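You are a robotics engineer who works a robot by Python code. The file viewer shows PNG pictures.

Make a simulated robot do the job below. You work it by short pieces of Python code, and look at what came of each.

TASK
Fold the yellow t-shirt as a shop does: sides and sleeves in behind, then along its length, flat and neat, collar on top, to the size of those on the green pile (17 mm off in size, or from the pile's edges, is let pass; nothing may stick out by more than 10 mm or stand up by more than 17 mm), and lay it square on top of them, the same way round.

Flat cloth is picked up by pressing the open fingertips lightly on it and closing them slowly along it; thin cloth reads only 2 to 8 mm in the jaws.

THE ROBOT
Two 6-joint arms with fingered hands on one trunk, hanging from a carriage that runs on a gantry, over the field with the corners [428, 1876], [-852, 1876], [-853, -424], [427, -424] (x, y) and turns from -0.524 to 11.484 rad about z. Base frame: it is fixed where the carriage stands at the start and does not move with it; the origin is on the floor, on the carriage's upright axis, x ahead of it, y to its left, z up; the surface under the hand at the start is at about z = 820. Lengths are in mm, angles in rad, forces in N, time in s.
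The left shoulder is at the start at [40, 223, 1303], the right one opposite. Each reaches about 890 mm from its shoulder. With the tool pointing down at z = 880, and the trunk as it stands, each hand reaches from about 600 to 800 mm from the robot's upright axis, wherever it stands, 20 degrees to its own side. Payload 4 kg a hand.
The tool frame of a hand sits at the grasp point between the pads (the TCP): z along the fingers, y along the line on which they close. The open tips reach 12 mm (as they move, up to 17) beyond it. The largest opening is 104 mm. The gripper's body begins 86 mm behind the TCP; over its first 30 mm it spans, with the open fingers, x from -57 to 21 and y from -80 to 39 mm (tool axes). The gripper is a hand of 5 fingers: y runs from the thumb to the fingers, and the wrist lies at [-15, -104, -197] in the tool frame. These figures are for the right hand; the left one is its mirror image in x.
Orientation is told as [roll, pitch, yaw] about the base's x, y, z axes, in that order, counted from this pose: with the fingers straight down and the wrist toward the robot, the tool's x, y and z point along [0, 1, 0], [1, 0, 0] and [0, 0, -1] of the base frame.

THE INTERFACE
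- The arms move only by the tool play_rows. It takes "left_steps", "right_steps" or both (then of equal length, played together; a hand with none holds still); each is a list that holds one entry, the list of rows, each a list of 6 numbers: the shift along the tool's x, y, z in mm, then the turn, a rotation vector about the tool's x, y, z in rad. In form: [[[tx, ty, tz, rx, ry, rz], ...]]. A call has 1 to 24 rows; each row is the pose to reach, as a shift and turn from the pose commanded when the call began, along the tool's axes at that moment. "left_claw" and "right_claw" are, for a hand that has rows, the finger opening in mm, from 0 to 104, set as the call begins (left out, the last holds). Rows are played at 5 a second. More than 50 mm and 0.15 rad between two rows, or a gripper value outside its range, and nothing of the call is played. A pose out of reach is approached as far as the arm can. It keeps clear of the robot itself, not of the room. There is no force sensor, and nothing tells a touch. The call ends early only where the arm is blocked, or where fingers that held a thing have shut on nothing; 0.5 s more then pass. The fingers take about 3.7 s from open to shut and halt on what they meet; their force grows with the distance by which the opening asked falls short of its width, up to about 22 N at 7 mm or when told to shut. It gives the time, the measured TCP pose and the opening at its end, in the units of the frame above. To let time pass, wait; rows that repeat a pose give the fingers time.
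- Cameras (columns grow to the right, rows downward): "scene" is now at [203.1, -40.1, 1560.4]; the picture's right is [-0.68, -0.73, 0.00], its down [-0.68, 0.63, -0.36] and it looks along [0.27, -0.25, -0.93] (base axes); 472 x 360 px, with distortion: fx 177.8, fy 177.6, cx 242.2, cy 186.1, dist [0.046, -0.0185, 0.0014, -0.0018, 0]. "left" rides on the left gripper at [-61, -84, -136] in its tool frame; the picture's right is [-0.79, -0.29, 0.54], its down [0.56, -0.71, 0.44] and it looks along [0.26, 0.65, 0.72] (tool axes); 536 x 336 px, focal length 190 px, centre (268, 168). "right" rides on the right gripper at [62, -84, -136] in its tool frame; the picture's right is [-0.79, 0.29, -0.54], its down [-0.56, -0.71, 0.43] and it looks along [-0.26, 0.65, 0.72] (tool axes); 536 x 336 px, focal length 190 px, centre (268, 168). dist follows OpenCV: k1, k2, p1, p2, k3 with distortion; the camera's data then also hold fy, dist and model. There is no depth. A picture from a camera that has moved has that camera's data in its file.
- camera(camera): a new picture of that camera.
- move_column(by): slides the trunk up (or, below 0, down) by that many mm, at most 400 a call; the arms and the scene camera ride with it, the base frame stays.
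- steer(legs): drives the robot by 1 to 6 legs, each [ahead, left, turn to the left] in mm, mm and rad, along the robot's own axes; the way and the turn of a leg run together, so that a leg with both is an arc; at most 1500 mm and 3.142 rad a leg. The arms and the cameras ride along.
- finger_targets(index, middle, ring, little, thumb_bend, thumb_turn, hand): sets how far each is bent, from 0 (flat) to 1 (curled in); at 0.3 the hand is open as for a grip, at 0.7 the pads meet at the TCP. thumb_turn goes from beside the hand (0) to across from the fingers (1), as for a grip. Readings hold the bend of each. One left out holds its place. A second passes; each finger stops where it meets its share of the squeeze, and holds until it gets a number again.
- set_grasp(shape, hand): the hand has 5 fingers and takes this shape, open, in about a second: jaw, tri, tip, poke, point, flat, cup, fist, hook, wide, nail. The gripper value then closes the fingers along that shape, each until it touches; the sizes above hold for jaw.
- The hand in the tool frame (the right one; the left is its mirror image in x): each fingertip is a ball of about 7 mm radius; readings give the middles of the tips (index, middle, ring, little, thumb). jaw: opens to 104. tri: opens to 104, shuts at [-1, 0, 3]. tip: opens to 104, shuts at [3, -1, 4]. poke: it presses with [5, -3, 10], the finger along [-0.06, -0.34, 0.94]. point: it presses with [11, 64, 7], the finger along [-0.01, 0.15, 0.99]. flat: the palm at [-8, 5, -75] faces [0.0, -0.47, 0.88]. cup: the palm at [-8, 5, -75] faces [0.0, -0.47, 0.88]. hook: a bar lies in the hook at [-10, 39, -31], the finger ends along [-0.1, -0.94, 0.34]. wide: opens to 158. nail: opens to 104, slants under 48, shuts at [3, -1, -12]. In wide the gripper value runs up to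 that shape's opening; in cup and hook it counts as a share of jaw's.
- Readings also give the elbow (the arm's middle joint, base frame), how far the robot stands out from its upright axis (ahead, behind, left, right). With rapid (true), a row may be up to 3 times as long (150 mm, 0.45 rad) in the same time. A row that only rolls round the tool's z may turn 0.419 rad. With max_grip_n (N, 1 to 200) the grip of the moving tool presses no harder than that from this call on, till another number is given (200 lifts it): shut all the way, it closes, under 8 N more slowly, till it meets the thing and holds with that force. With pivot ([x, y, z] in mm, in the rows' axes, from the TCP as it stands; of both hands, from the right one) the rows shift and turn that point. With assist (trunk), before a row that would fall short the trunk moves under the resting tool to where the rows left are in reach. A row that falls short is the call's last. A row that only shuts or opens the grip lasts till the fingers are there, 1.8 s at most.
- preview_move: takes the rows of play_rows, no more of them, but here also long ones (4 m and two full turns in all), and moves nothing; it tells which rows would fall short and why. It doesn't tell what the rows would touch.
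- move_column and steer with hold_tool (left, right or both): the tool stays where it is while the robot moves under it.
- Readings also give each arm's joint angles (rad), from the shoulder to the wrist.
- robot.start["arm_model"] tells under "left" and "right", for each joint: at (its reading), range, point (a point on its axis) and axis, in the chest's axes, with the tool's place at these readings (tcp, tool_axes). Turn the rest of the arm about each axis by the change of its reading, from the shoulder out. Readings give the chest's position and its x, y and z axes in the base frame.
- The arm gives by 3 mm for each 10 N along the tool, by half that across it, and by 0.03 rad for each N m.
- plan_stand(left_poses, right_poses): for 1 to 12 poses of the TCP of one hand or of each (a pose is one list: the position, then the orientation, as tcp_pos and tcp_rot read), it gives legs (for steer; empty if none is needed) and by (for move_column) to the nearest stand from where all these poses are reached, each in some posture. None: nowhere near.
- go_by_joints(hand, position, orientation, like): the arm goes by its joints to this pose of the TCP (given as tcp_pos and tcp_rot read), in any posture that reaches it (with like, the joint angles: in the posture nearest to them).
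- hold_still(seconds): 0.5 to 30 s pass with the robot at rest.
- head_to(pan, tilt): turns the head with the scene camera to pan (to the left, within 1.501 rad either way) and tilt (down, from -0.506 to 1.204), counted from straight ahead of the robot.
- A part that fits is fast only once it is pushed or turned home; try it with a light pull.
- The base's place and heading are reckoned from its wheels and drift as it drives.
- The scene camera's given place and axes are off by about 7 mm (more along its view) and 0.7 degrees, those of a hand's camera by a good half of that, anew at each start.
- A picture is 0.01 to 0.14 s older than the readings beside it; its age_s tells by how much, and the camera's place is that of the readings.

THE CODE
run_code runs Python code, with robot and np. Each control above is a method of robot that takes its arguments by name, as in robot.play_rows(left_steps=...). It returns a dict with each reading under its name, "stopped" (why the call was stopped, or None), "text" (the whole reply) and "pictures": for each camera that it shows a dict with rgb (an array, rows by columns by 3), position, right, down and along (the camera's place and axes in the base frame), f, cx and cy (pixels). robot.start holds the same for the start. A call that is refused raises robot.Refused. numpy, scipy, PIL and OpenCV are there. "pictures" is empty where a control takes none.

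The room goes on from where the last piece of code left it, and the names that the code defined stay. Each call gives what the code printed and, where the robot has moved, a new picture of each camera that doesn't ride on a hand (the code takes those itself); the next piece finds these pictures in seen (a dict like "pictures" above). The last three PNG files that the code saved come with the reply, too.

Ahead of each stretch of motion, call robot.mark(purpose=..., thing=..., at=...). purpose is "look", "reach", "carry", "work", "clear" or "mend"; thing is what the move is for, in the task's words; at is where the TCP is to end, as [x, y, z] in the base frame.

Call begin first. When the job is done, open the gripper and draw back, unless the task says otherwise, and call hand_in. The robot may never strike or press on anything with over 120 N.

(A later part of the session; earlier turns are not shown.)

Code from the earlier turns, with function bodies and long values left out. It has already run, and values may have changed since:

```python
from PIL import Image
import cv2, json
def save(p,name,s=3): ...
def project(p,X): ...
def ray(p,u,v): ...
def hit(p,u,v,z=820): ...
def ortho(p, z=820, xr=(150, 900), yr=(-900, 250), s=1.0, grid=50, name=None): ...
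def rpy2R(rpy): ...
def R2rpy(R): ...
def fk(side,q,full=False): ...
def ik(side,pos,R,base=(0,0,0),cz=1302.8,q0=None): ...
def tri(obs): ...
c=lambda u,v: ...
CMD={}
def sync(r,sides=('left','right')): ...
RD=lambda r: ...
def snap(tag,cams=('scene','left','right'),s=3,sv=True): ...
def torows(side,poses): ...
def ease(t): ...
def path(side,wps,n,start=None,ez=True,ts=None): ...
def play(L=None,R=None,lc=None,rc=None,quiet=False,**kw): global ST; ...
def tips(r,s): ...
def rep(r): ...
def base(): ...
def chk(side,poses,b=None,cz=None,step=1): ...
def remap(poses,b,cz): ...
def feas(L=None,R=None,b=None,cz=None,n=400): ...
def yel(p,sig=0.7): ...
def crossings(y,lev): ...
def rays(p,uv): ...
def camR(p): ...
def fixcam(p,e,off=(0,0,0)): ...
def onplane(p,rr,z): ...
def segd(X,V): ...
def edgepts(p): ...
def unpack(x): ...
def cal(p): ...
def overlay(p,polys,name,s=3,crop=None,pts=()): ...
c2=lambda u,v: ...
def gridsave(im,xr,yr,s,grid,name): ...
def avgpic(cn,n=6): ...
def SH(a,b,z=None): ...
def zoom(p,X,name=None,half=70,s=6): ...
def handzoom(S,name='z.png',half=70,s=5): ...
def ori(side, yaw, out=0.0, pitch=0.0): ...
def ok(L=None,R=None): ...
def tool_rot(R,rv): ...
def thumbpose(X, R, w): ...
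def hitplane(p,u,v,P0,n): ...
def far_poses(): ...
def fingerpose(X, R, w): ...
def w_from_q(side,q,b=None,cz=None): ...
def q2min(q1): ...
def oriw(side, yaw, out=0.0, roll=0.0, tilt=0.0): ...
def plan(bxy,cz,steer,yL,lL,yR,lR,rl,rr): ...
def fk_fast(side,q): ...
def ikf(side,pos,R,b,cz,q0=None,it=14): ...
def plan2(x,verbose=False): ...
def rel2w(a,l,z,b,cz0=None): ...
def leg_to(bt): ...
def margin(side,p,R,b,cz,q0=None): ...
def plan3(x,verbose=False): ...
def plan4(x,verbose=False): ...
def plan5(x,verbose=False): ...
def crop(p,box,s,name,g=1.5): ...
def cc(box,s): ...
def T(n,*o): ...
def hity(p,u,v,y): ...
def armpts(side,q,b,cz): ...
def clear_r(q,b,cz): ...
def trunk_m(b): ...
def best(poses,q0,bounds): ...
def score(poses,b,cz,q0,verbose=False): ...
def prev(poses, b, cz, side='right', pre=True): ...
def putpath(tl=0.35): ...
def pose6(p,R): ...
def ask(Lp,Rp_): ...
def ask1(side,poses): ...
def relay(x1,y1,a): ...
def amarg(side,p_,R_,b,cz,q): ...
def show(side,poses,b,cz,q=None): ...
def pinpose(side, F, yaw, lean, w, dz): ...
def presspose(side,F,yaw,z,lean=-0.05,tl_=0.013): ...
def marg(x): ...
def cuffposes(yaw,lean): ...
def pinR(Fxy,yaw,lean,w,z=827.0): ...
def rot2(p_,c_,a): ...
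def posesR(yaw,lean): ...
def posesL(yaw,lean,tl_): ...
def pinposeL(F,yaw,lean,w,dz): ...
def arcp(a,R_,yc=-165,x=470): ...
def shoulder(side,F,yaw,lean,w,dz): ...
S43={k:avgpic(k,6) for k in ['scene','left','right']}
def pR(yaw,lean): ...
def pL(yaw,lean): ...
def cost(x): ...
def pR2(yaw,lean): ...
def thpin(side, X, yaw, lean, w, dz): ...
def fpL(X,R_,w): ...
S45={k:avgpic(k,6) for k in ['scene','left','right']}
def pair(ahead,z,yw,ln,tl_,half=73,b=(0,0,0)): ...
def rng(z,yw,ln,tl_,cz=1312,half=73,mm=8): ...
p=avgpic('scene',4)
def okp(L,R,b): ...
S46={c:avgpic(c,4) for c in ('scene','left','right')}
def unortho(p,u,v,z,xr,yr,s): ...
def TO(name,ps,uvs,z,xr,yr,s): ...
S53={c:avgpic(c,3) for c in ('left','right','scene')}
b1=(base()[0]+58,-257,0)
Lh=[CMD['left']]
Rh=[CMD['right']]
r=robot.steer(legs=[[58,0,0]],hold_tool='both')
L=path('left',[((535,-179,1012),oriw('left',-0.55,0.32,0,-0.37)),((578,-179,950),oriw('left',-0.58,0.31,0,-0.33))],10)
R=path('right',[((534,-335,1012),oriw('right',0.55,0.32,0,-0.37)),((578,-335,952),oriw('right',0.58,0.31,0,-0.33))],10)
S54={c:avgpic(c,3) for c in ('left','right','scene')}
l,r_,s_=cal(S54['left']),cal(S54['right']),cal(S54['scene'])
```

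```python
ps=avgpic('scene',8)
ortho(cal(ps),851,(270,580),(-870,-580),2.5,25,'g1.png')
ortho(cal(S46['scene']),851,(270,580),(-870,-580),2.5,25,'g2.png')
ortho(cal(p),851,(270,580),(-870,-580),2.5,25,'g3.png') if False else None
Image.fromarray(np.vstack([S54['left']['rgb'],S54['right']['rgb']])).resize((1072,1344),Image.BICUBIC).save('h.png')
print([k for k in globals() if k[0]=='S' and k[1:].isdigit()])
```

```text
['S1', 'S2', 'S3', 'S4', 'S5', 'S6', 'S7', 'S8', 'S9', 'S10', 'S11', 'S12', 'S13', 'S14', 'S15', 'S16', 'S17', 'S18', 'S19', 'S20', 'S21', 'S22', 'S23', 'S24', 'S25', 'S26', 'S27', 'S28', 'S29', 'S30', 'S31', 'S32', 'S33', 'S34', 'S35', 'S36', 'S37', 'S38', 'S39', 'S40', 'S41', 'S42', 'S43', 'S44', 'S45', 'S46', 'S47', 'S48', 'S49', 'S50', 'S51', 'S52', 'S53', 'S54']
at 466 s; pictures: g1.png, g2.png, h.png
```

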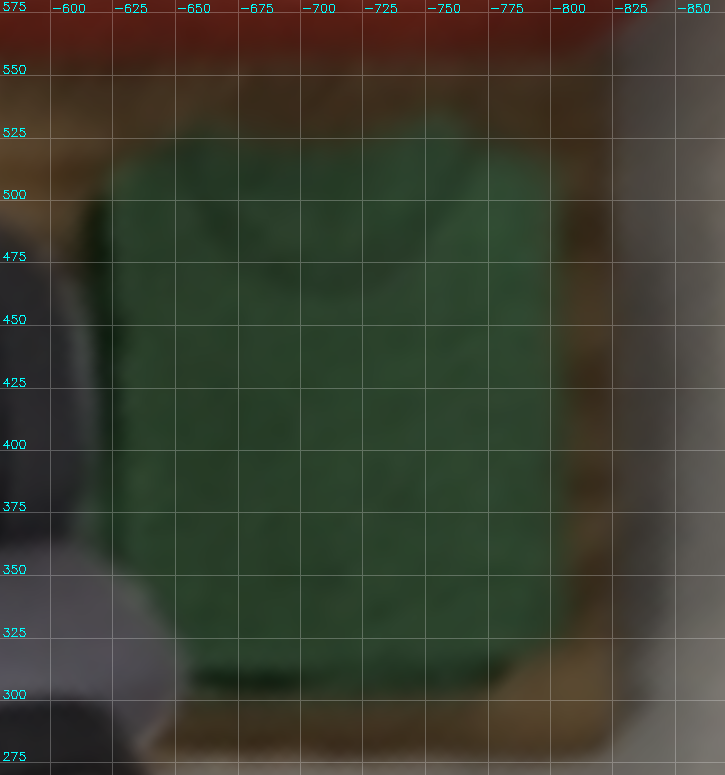

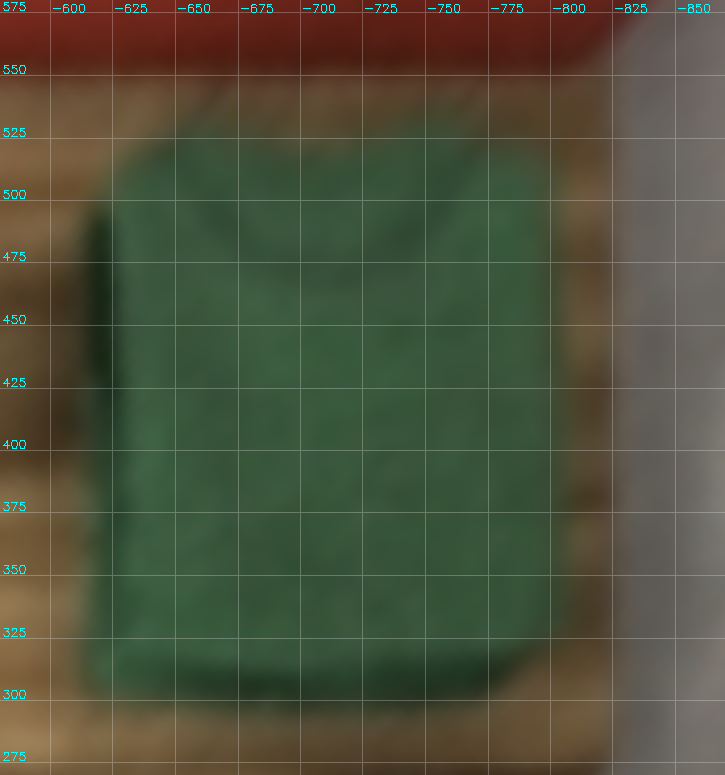

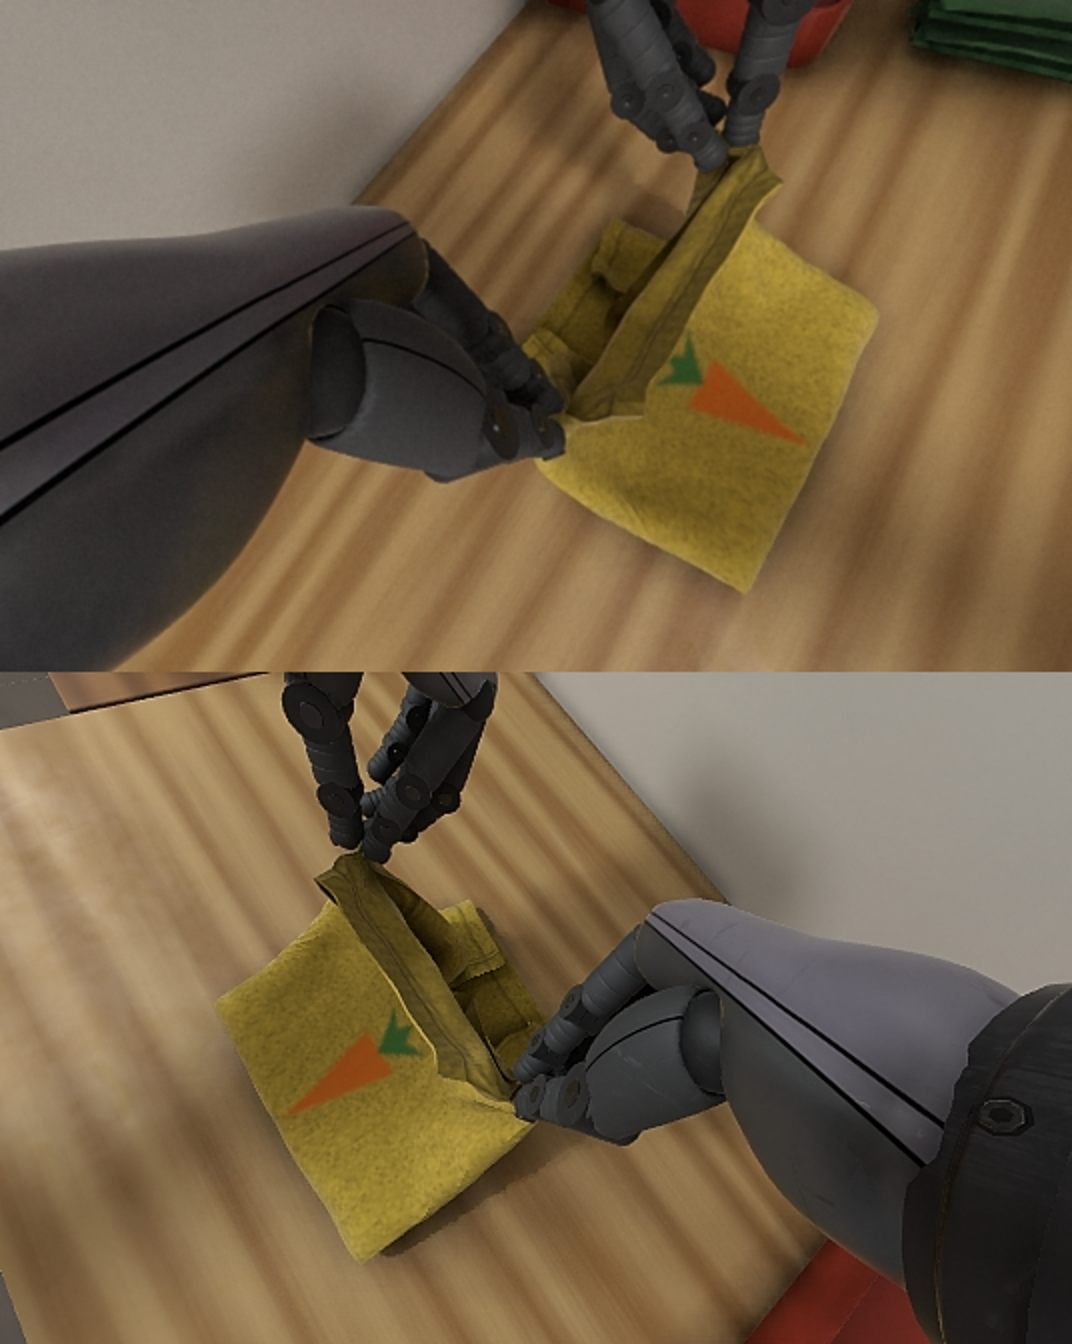

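```python
T('fold L',(l,372.5,296),(r_,108,165.5))
T('fold R',(l,439,159),(r_,181,295))
crop(S54['left'],(250,60,460,310),4,'a.png',1.4)
crop(S54['right'],(90,70,300,310),4,'b.png',1.4)
ortho(cal(S45['scene']),826,(330,820),(-420,-100),1.8,25,'c.png')
```

```text
fold L [ 445.1 -164.9  836.9] [[-0.3, -0.3], [-0.3, 0.1]]
fold R [ 443.7 -365.6  823.4] [[-1.1, -0.4], [-1.0, 0.7]]
at 466 s; pictures: a.png, b.png, c.png
```

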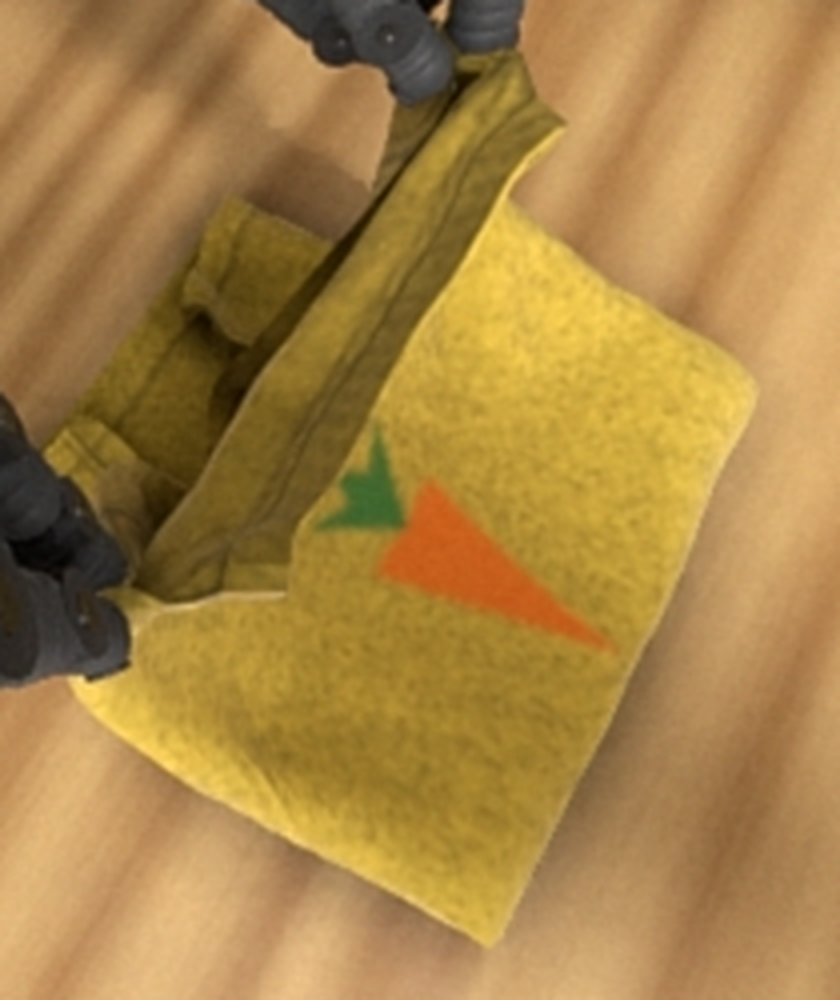

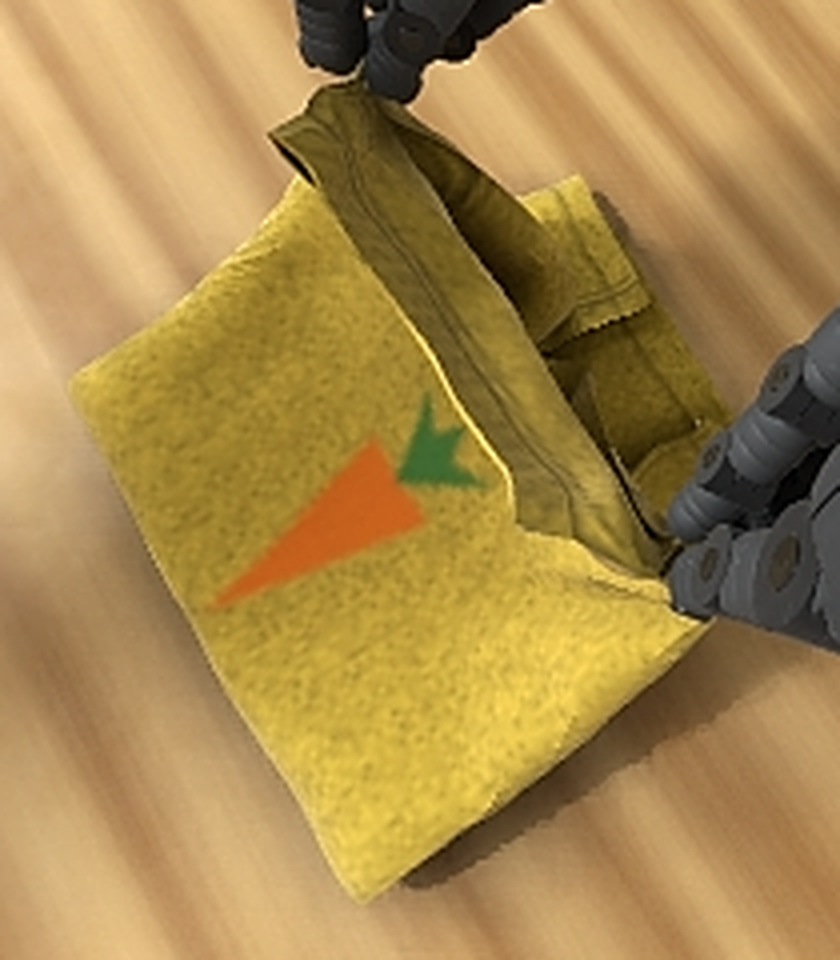

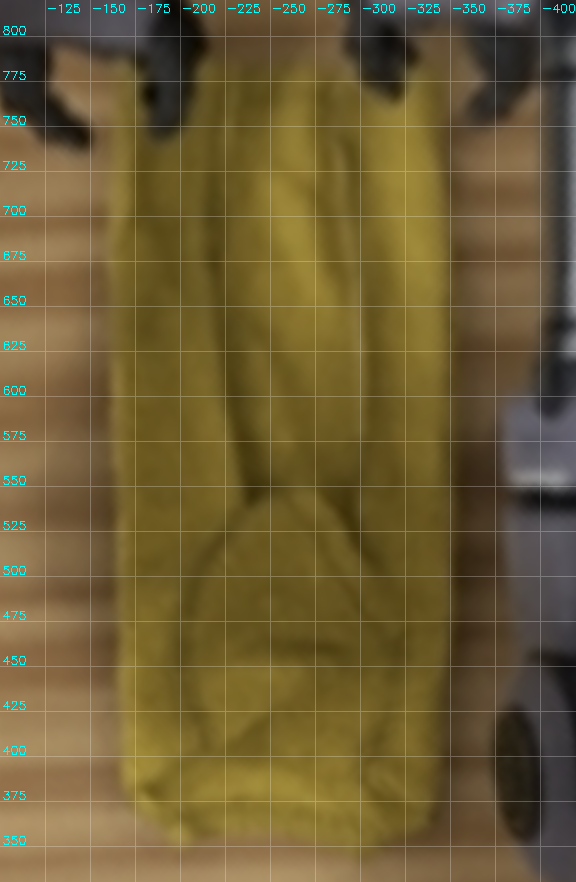

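```python
tiles=[]
for i in range(1,46):
    S=globals()[f'S{i}']
    try:
        p_=S['scene']
        im=ortho(cal(p_),828,(280,880),(-560,-10),0.4,0)
    except Exception as e:
        im=np.zeros((240,220,3),np.uint8)
    im=cv2.resize(im,(200,218)); cv2.putText(im,str(i),(3,16),0,0.6,(255,255,255),2); tiles.append(im)
rows=[np.hstack(tiles[i:i+9]) for i in range(0,45,9)]
Image.fromarray(np.vstack(rows)).save('sheet.png')
```

```text
at 466 s; pictures: sheet.png
```

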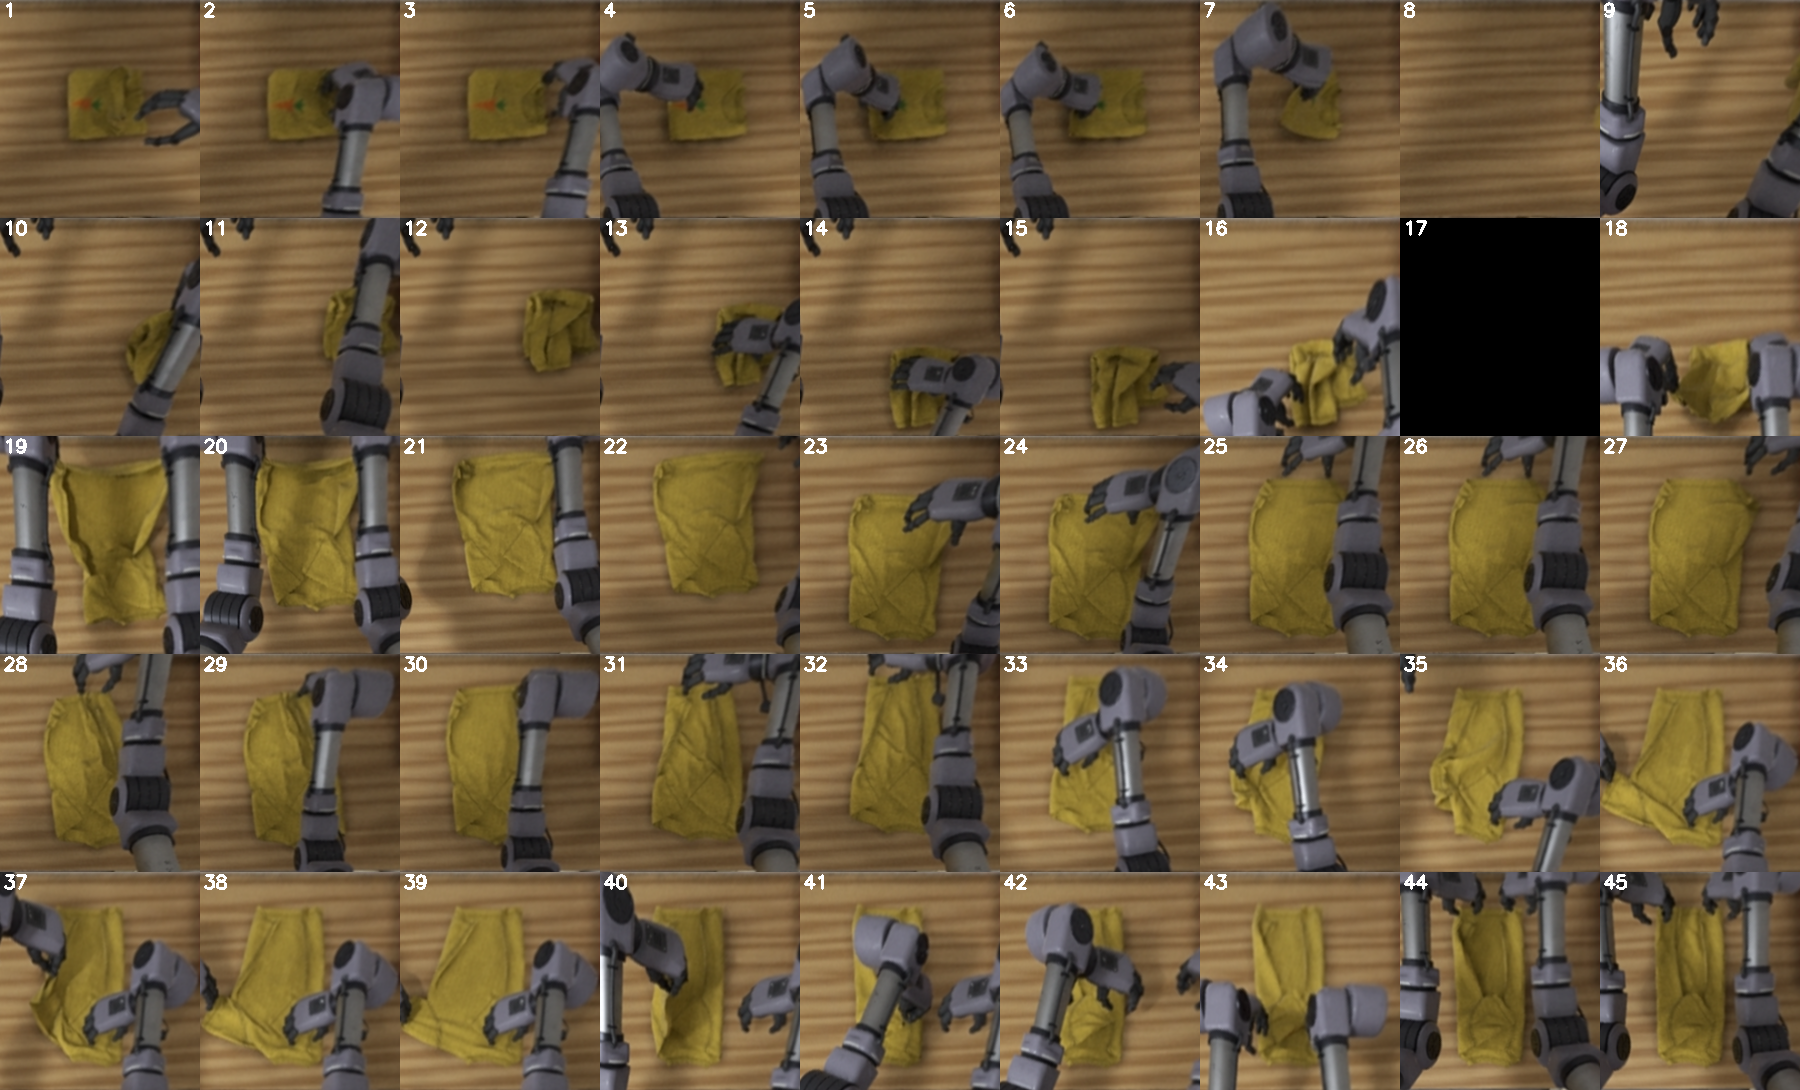

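```python
p0=dict(robot.start['pictures']['scene'])
ortho(p0,821,(270,900),(-600,200),1.3,50,'a.png')
for i in (43,44,45):
    print(i,list(globals()[f'S{i}'].keys()))
a=ortho(cal(S43['scene']),824,(330,820),(-420,-100),1.8,25)
b=ortho(cal(S46['scene']),824,(330,820),(-420,-100),1.8,25,'b.png')
Image.fromarray(np.vstack([S45['left']['rgb'],S45['right']['rgb']])).resize((1072,1344),Image.BICUBIC).save('h.png')
```

```text
43 ['scene', 'left', 'right']
44 ['scene', 'left', 'right']
45 ['scene', 'left', 'right']
at 466 s; pictures: a.png, b.png, h.png
```

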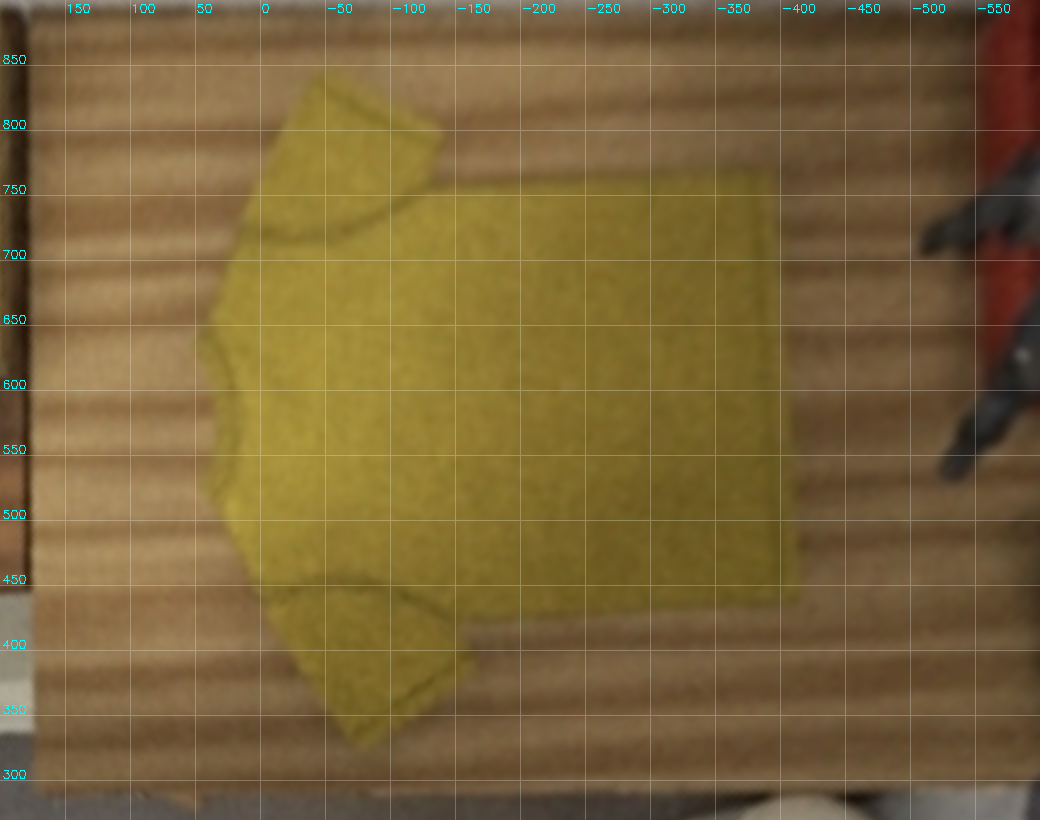

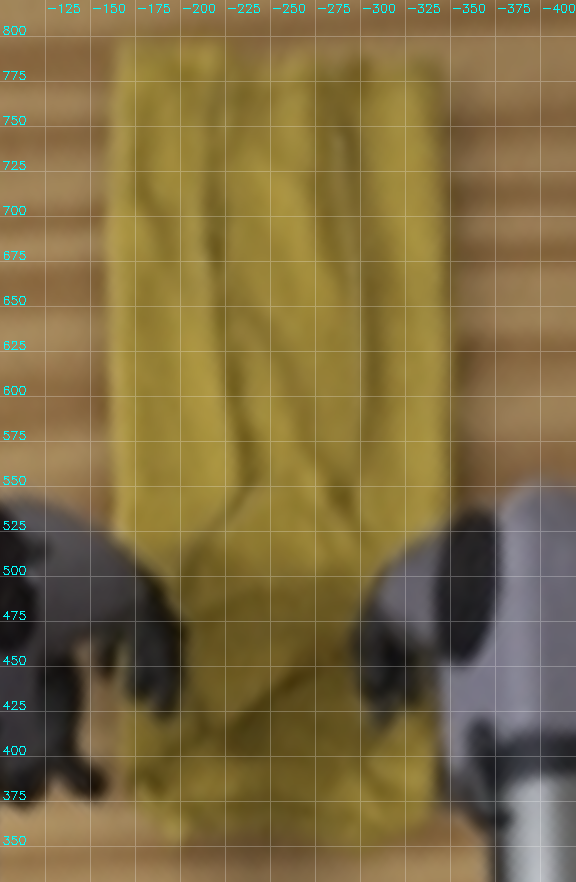

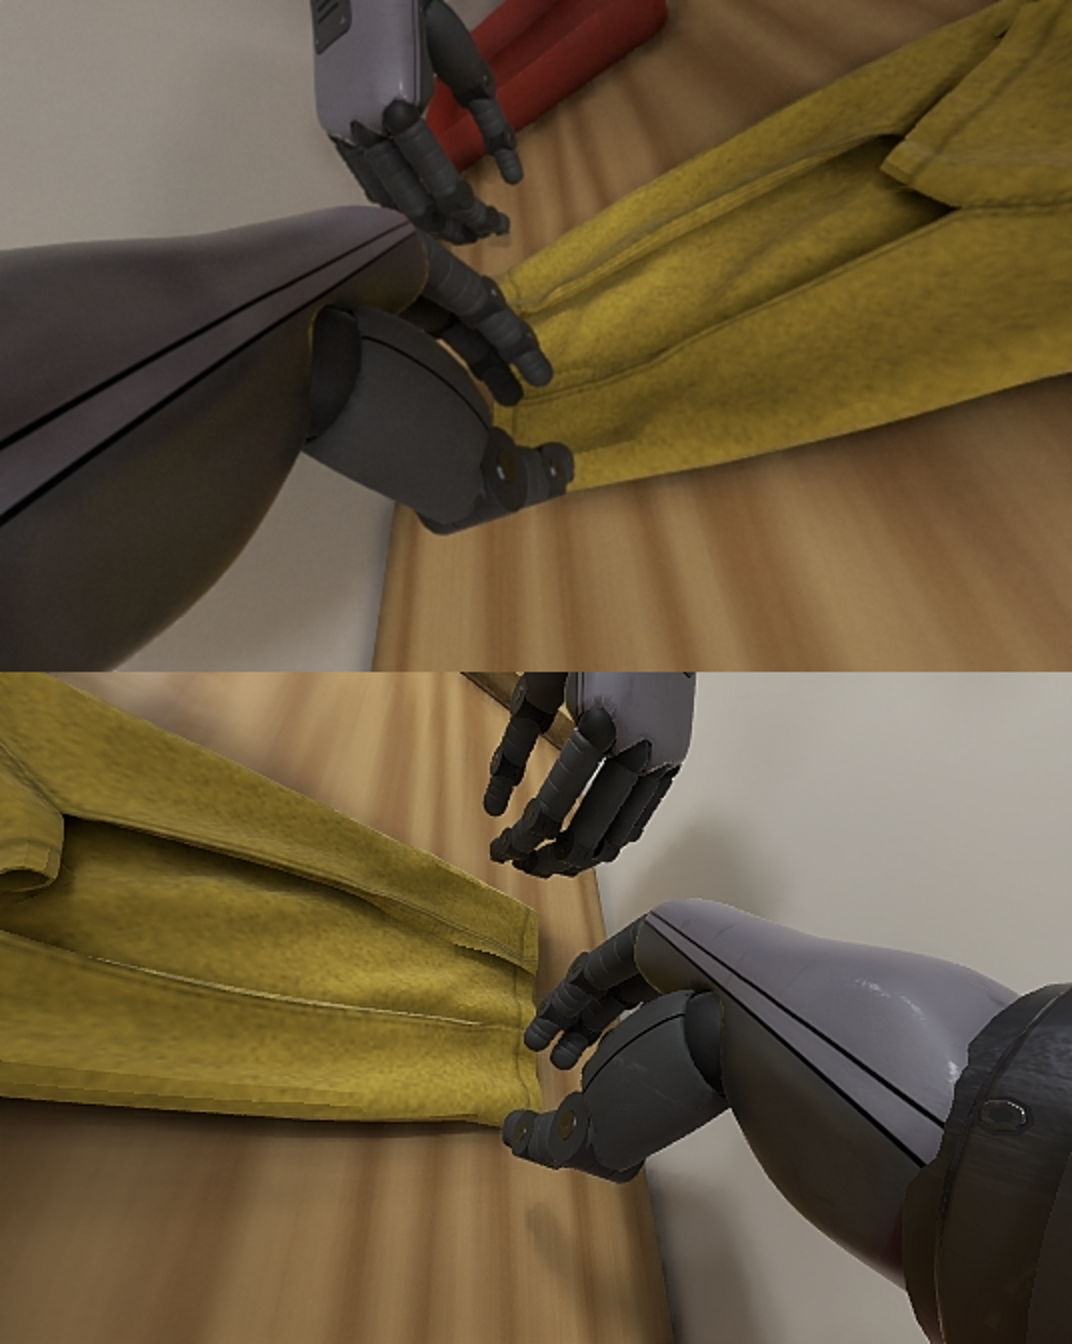

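```python
L=path('left',[((612,-181,890),oriw('left',-0.6,0.18,0,-0.14)),((626,-183,846),oriw('left',-0.62,0.08,0,0.0)),((627,-183,832),oriw('left',-0.62,0.07,0,0.02))],12)
R=path('right',[((612,-333,890),oriw('right',0.6,0.18,0,-0.14)),((626,-331,846),oriw('right',0.62,0.08,0,0.0)),((627,-331,832),oriw('right',0.62,0.07,0,0.02))],12)
print(feas(L,R))
```

```text
left hand would fall short: row 12 (row 12: the arm is stretched; short by 7.0 mm and 0.017 rad; the last pose is in reach with the trunk moved by -150.0 mm; with assist the robot looks for a place from which the rows are in reach)
at 466 s; pictures: scene
```

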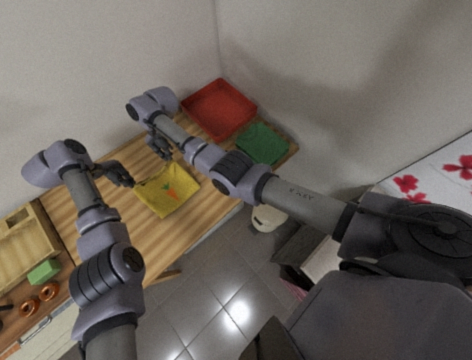

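```python
L=path('left',[((607,-181,890),oriw('left',-0.6,0.18,0,-0.12)),((619,-183,846),oriw('left',-0.62,0.08,0,0.03)),((619,-183,832),oriw('left',-0.62,0.07,0,0.05))],12)
R=path('right',[((607,-333,890),oriw('right',0.6,0.18,0,-0.12)),((619,-331,846),oriw('right',0.62,0.08,0,0.03)),((619,-331,832),oriw('right',0.62,0.07,0,0.05))],12)
ok(L,R)
robot.mark(purpose='mend',thing='yellow t-shirt: slide it from the table edge to reopen the too wide fold',at=[735,-183,832])
play(L,R)
S55={c:avgpic(c,3) for c in ('left','right','scene')}
l,r_,s_=cal(S55['left']),cal(S55['right']),cal(S55['scene'])
ortho(s_,832,(380,700),(-400,-110),1.8,25,'o2.png')
Image.fromarray(np.vstack([S55['left']['rgb'],S55['right']['rgb']])).resize((1072,1344),Image.BICUBIC).save('h.png')
```

```text
t 469.4 stopped None chest [-80.1, -255.5, 1312.5]
  left [622.0, -183.1, 838.4] [-0.07, -0.051, -0.618] err [ 3.  -0.1  6.4] w 0.0 bend [0.68, 0.71, 0.72, 0.72, 0.7, 1.0]
     tips [[-6.2, 3.8, 4.9], [9.8, 2.8, 5.5], [26.3, 0.4, 0.4], [43.4, 0.5, -12.2], [0.4, -8.0, 4.9]]
  right [622.5, -330.6, 838.7] [0.066, -0.054, 0.616] err [3.5 0.4 6.7] w 0.0 bend [0.7, 0.7, 0.72, 0.72, 0.7, 1.0]
     tips [[6.2, 3.6, 4.5], [-10.2, 5.5, 5.0], [-25.7, -0.1, 0.3], [-42.9, 1.0, -13.6], [-0.4, -9.2, 4.5]]
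at 469 s; pictures: scene, o2.png, h.png
```

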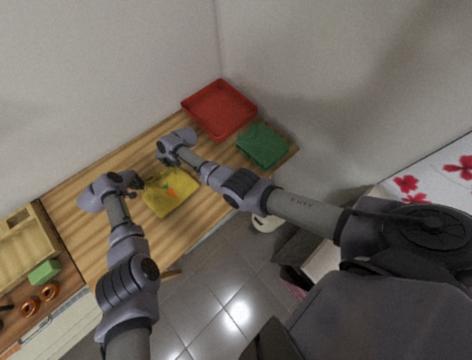

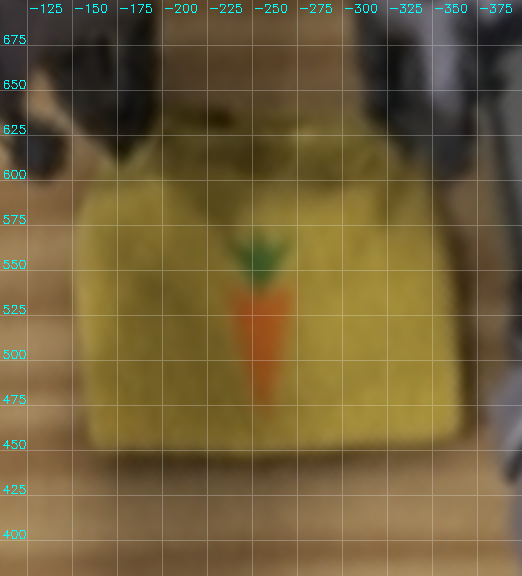

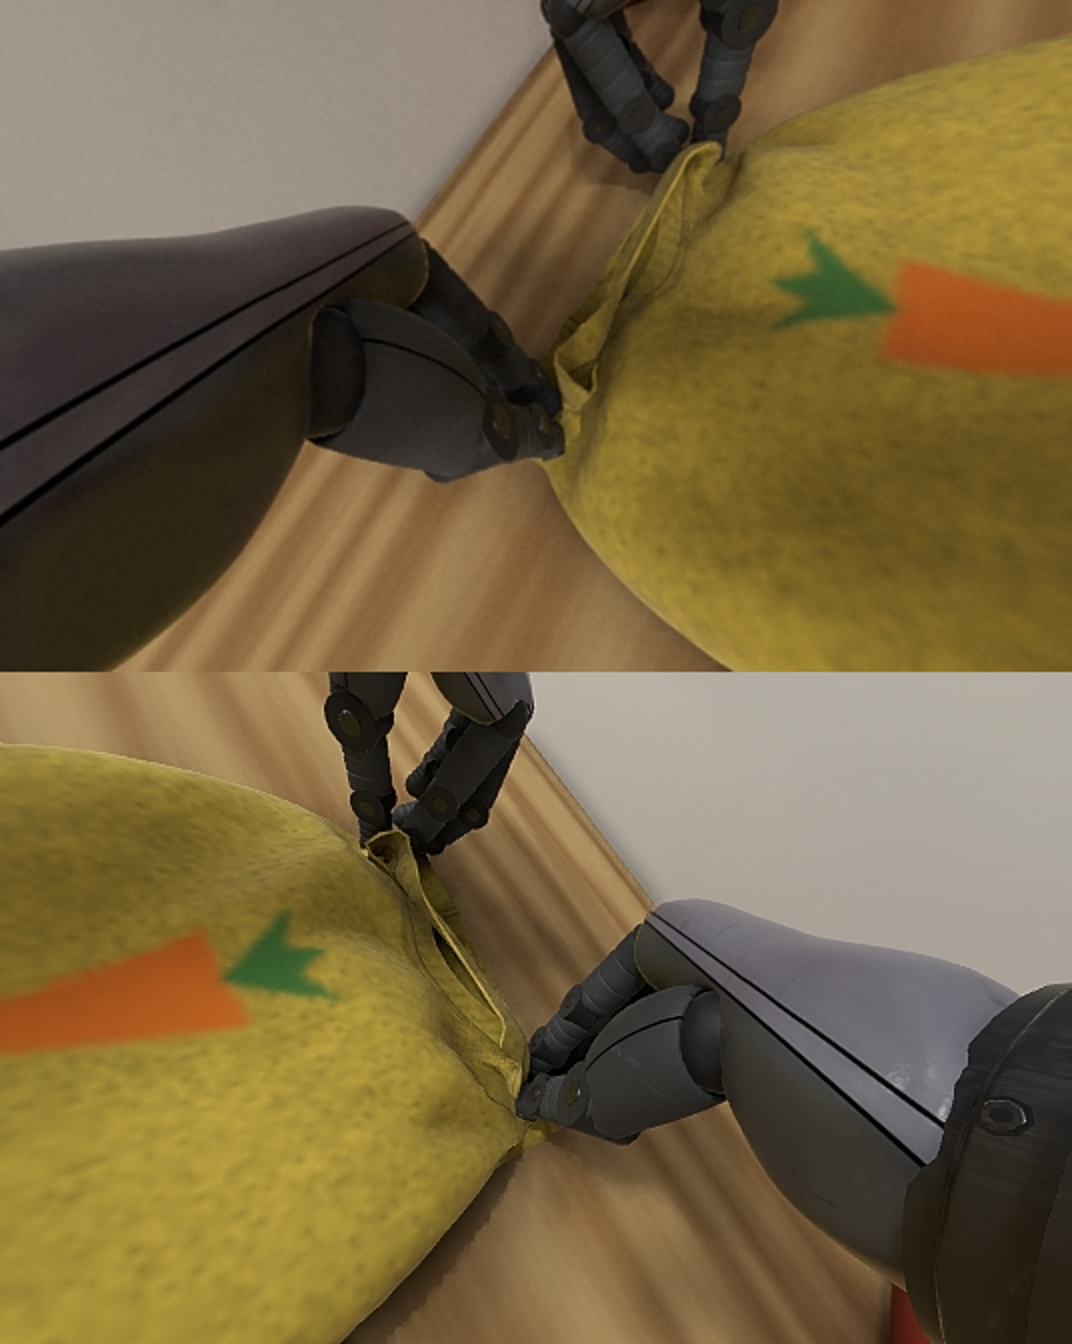

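```python
L=[(CMD['left'][0]+[1,0,3.5],CMD['left'][1])]; R=[(CMD['right'][0]+[1,0,3.5],CMD['right'][1])]
play(L,R)
r=robot.steer(legs=[[122,0,0]]); ST=r; rep(r); print(base())
for s in CMD: CMD[s]=(CMD[s][0]+[122,0,0],CMD[s][1])
S56={c:avgpic(c,3) for c in ('left','right','scene')}
l,r_,s_=cal(S56['left']),cal(S56['right']),cal(S56['scene'])
ortho(s_,832,(480,820),(-400,-110),1.8,25,'o2.png')
Image.fromarray(np.vstack([S56['left']['rgb'],S56['right']['rgb']])).resize((1072,1344),Image.BICUBIC).save('h.png')
```

```text
t 470.1 stopped None chest [-80.2, -255.6, 1312.1]
  left [621.8, -183.0, 839.1] [-0.07, -0.049, -0.618] err [1.8 0.  3.6] w 0.0 bend [0.68, 0.71, 0.72, 0.72, 0.7, 1.0]
     tips [[-6.2, 3.8, 4.9], [9.8, 2.8, 5.5], [26.3, 0.4, 0.4], [43.4, 0.5, -12.2], [0.4, -8.0, 4.9]]
  right [622.6, -330.7, 839.5] [0.066, -0.052, 0.616] err [2.6 0.3 4. ] w 0.0 bend [0.7, 0.7, 0.72, 0.72, 0.7, 1.0]
     tips [[6.2, 3.6, 4.5], [-10.2, 5.5, 5.0], [-25.7, -0.1, 0.3], [-42.9, 1.0, -13.6], [-0.4, -9.2, 4.5]]
t 471.6 stopped None chest [44.3, -255.0, 1312.2]
  left [747.0, -183.8, 839.1] [-0.068, -0.052, -0.62] err [127.   -0.8   3.6] w 0.0 bend [0.68, 0.71, 0.72, 0.72, 0.7, 1.0]
     tips [[-6.2, 3.8, 4.9], [9.8, 2.8, 5.5], [26.3, 0.4, 0.4], [43.4, 0.5, -12.2], [0.4, -8.0, 4.9]]
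  right [747.5, -330.8, 839.6] [0.066, -0.054, 0.616] err [127.5   0.2   4.1] w 0.0 bend [0.7, 0.69, 0.72, 0.72, 0.7, 1.0]
     tips [[6.2, 3.6, 4.5], [-10.2, 5.5, 5.0], [-25.7, -0.1, 0.3], [-42.9, 1.0, -13.6], [-0.4, -9.2, 4.5]]
(42.3, -252.1, 0.001)
at 472 s; pictures: scene, o2.png, h.png
```

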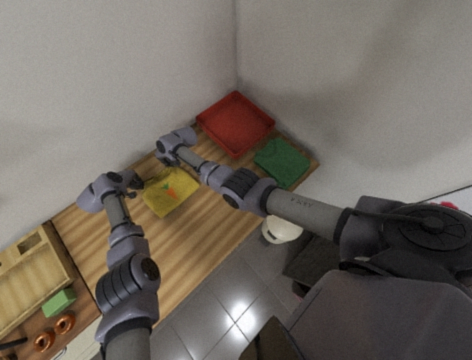

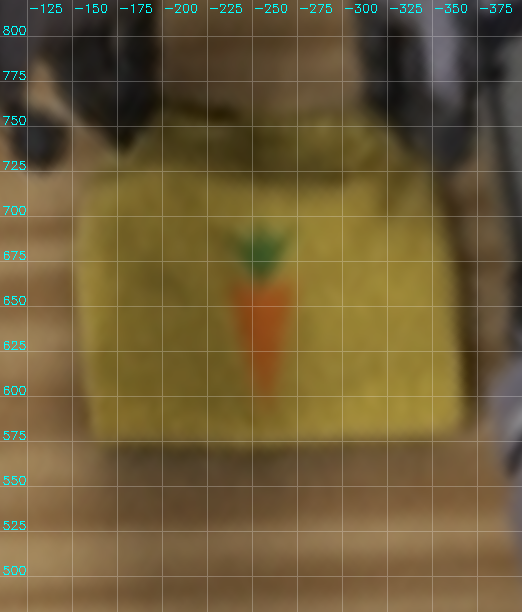

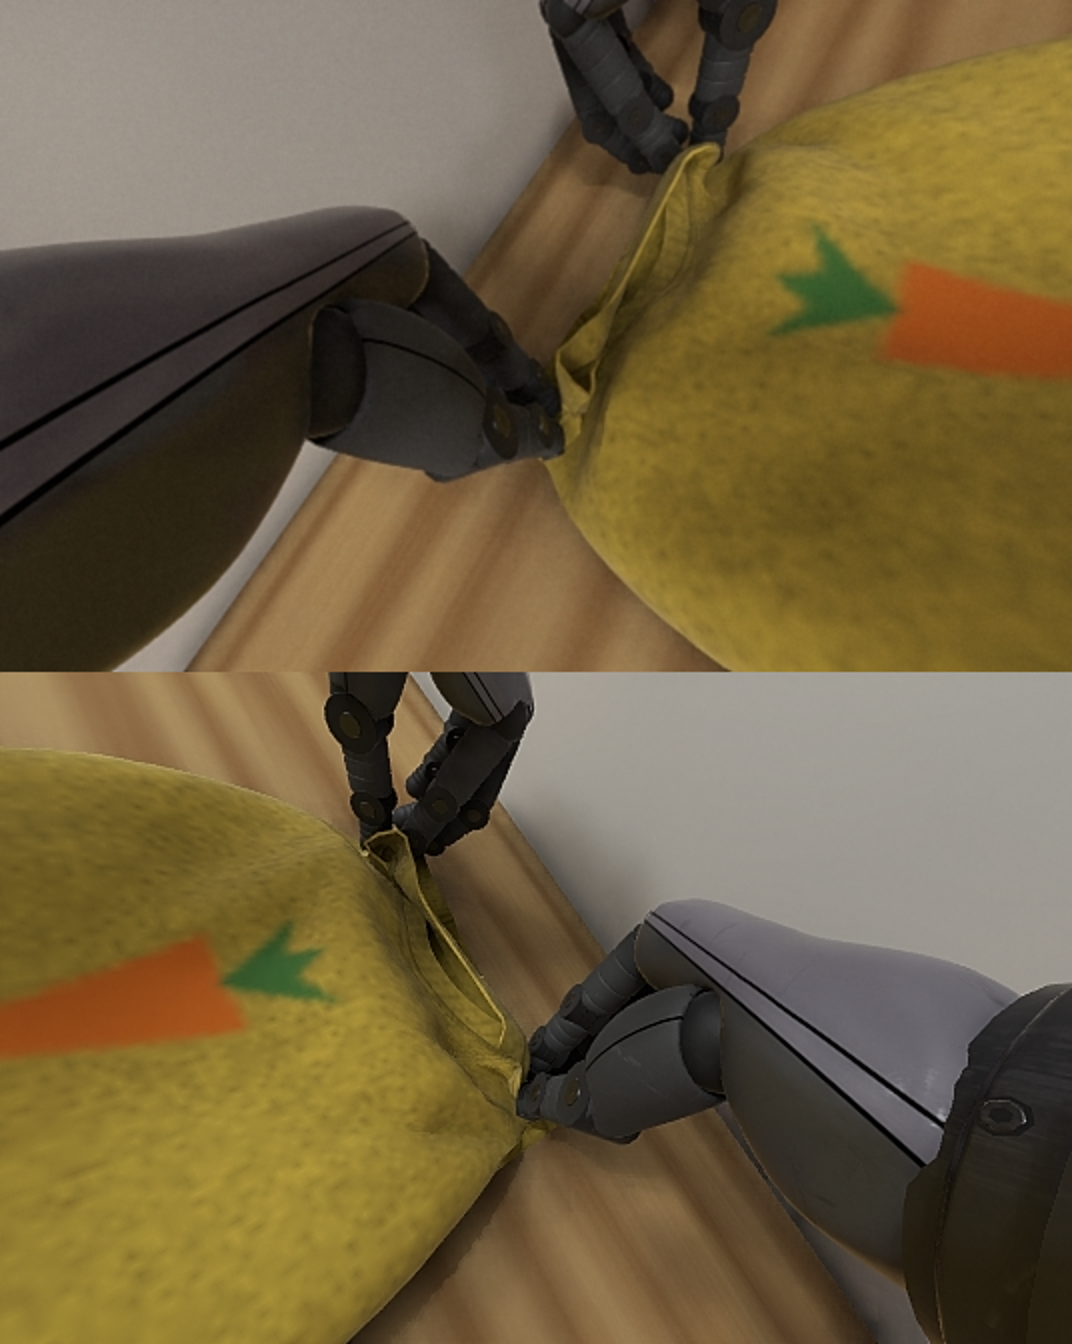

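```python
bx=base()[0]
L=path('left',[((742,-181,865),oriw('left',-0.62,0.09,0,0.02)),((672,-178,995),oriw('left',-0.58,0.16,0,-0.08))],12)
R=path('right',[((742,-333,865),oriw('right',0.62,0.09,0,0.02)),((672,-334,997),oriw('right',0.58,0.16,0,-0.08))],12)
print(feas(L,R))
print(feas([L[-1]],[R[-1]],b=(bx-100,-252,0)))
Lq=path('left',[((420,-178,925),oriw('left',-0.6,0.14,0,-0.02)),((366,-178,842),oriw('left',-0.62,0.1,0,0.12))],12,start=(np.array([468,-178,995.]),L[-1][1]))
Rq=path('right',[((417,-334,927),oriw('right',0.6,0.14,0,-0.02)),((358,-334,842),oriw('right',0.62,0.1,0,0.12))],12,start=(np.array([468,-334,997.]),R[-1][1]))
print(feas(Lq,Rq,b=(468-730,-255,0)))
```

```text
every row is in reach
every row is in reach
every row is in reach
at 472 s; pictures: scene
```

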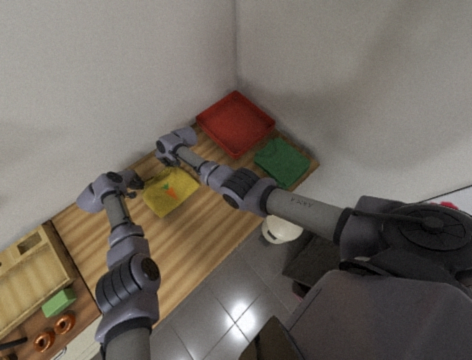

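```python
robot.mark(purpose='mend',thing='yellow t-shirt: reopen the cross fold',at=[366,-178,842])
play(L,R)
r=robot.steer(legs=[[-100,0,0]],hold_tool='both'); ST=r; sync(r); rep(r); print(base())
r=robot.steer(legs=[[-202,-2,0]]); ST=r; sync(r); rep(r); print(base())
S57={c:avgpic(c,3) for c in ('left','right','scene')}
l,r_,s_=cal(S57['left']),cal(S57['right']),cal(S57['scene'])
ortho(s_,824,(430,820),(-400,-110),1.8,25,'o2.png')
Image.fromarray(np.vstack([S57['left']['rgb'],S57['right']['rgb']])).resize((1072,1344),Image.BICUBIC).save('h.png')
```

```text
t 474.6 stopped None chest [43.5, -255.0, 1312.2]
  left [675.3, -178.8, 997.7] [-0.157, 0.073, -0.578] err [ 3.3 -0.8  2.7] w 0.0 bend [0.68, 0.71, 0.72, 0.72, 0.7, 1.0]
     tips [[-6.2, 3.8, 4.9], [9.8, 2.8, 5.5], [26.3, 0.4, 0.4], [43.4, 0.5, -12.2], [0.4, -8.0, 4.9]]
  right [674.9, -332.8, 999.4] [0.157, 0.072, 0.579] err [2.9 1.2 2.4] w 0.0 bend [0.7, 0.69, 0.72, 0.72, 0.7, 1.0]
     tips [[6.2, 3.6, 4.5], [-10.2, 5.5, 5.0], [-25.7, -0.1, 0.3], [-42.9, 1.0, -13.6], [-0.4, -9.2, 4.5]]
t 477.4 stopped None chest [-58.7, -255.4, 1312.2]
  left [672.9, -178.3, 997.5] [-0.159, 0.075, -0.579] err [0. 0. 0.] w 0.0 bend [0.68, 0.71, 0.72, 0.72, 0.7, 1.0]
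     tips [[-6.2, 3.8, 4.9], [9.8, 2.8, 5.5], [26.3, 0.4, 0.4], [43.4, 0.5, -12.2], [0.4, -8.0, 4.9]]
  right [673.2, -333.2, 1000.1] [0.157, 0.073, 0.572] err [0. 0. 0.] w 0.0 bend [0.7, 0.69, 0.72, 0.72, 0.7, 1.0]
     tips [[6.2, 3.6, 4.5], [-10.2, 5.5, 5.0], [-25.7, -0.1, 0.3], [-42.9, 1.0, -13.6], [-0.4, -9.2, 4.5]]
(-60.9, -251.4, 0.004)
t 479.3 stopped None chest [-259.3, -257.8, 1312.2]
  left [472.4, -182.1, 997.1] [-0.159, 0.077, -0.581] err [0. 0. 0.] w 0.0 bend [0.68, 0.71, 0.72, 0.72, 0.7, 1.0]
     tips [[-6.2, 3.8, 4.9], [9.8, 2.8, 5.5], [26.3, 0.4, 0.4], [43.4, 0.5, -12.2], [0.4, -8.0, 4.9]]
  right [472.3, -336.8, 999.7] [0.157, 0.073, 0.571] err [0. 0. 0.] w 0.0 bend [0.7, 0.69, 0.72, 0.72, 0.7, 1.0]
     tips [[6.2, 3.6, 4.5], [-10.2, 5.5, 5.0], [-25.7, -0.1, 0.3], [-42.9, 1.0, -13.6], [-0.4, -9.2, 4.5]]
(-260.3, -256.3, -0.002)
at 479 s; pictures: scene, o2.png, h.png
```

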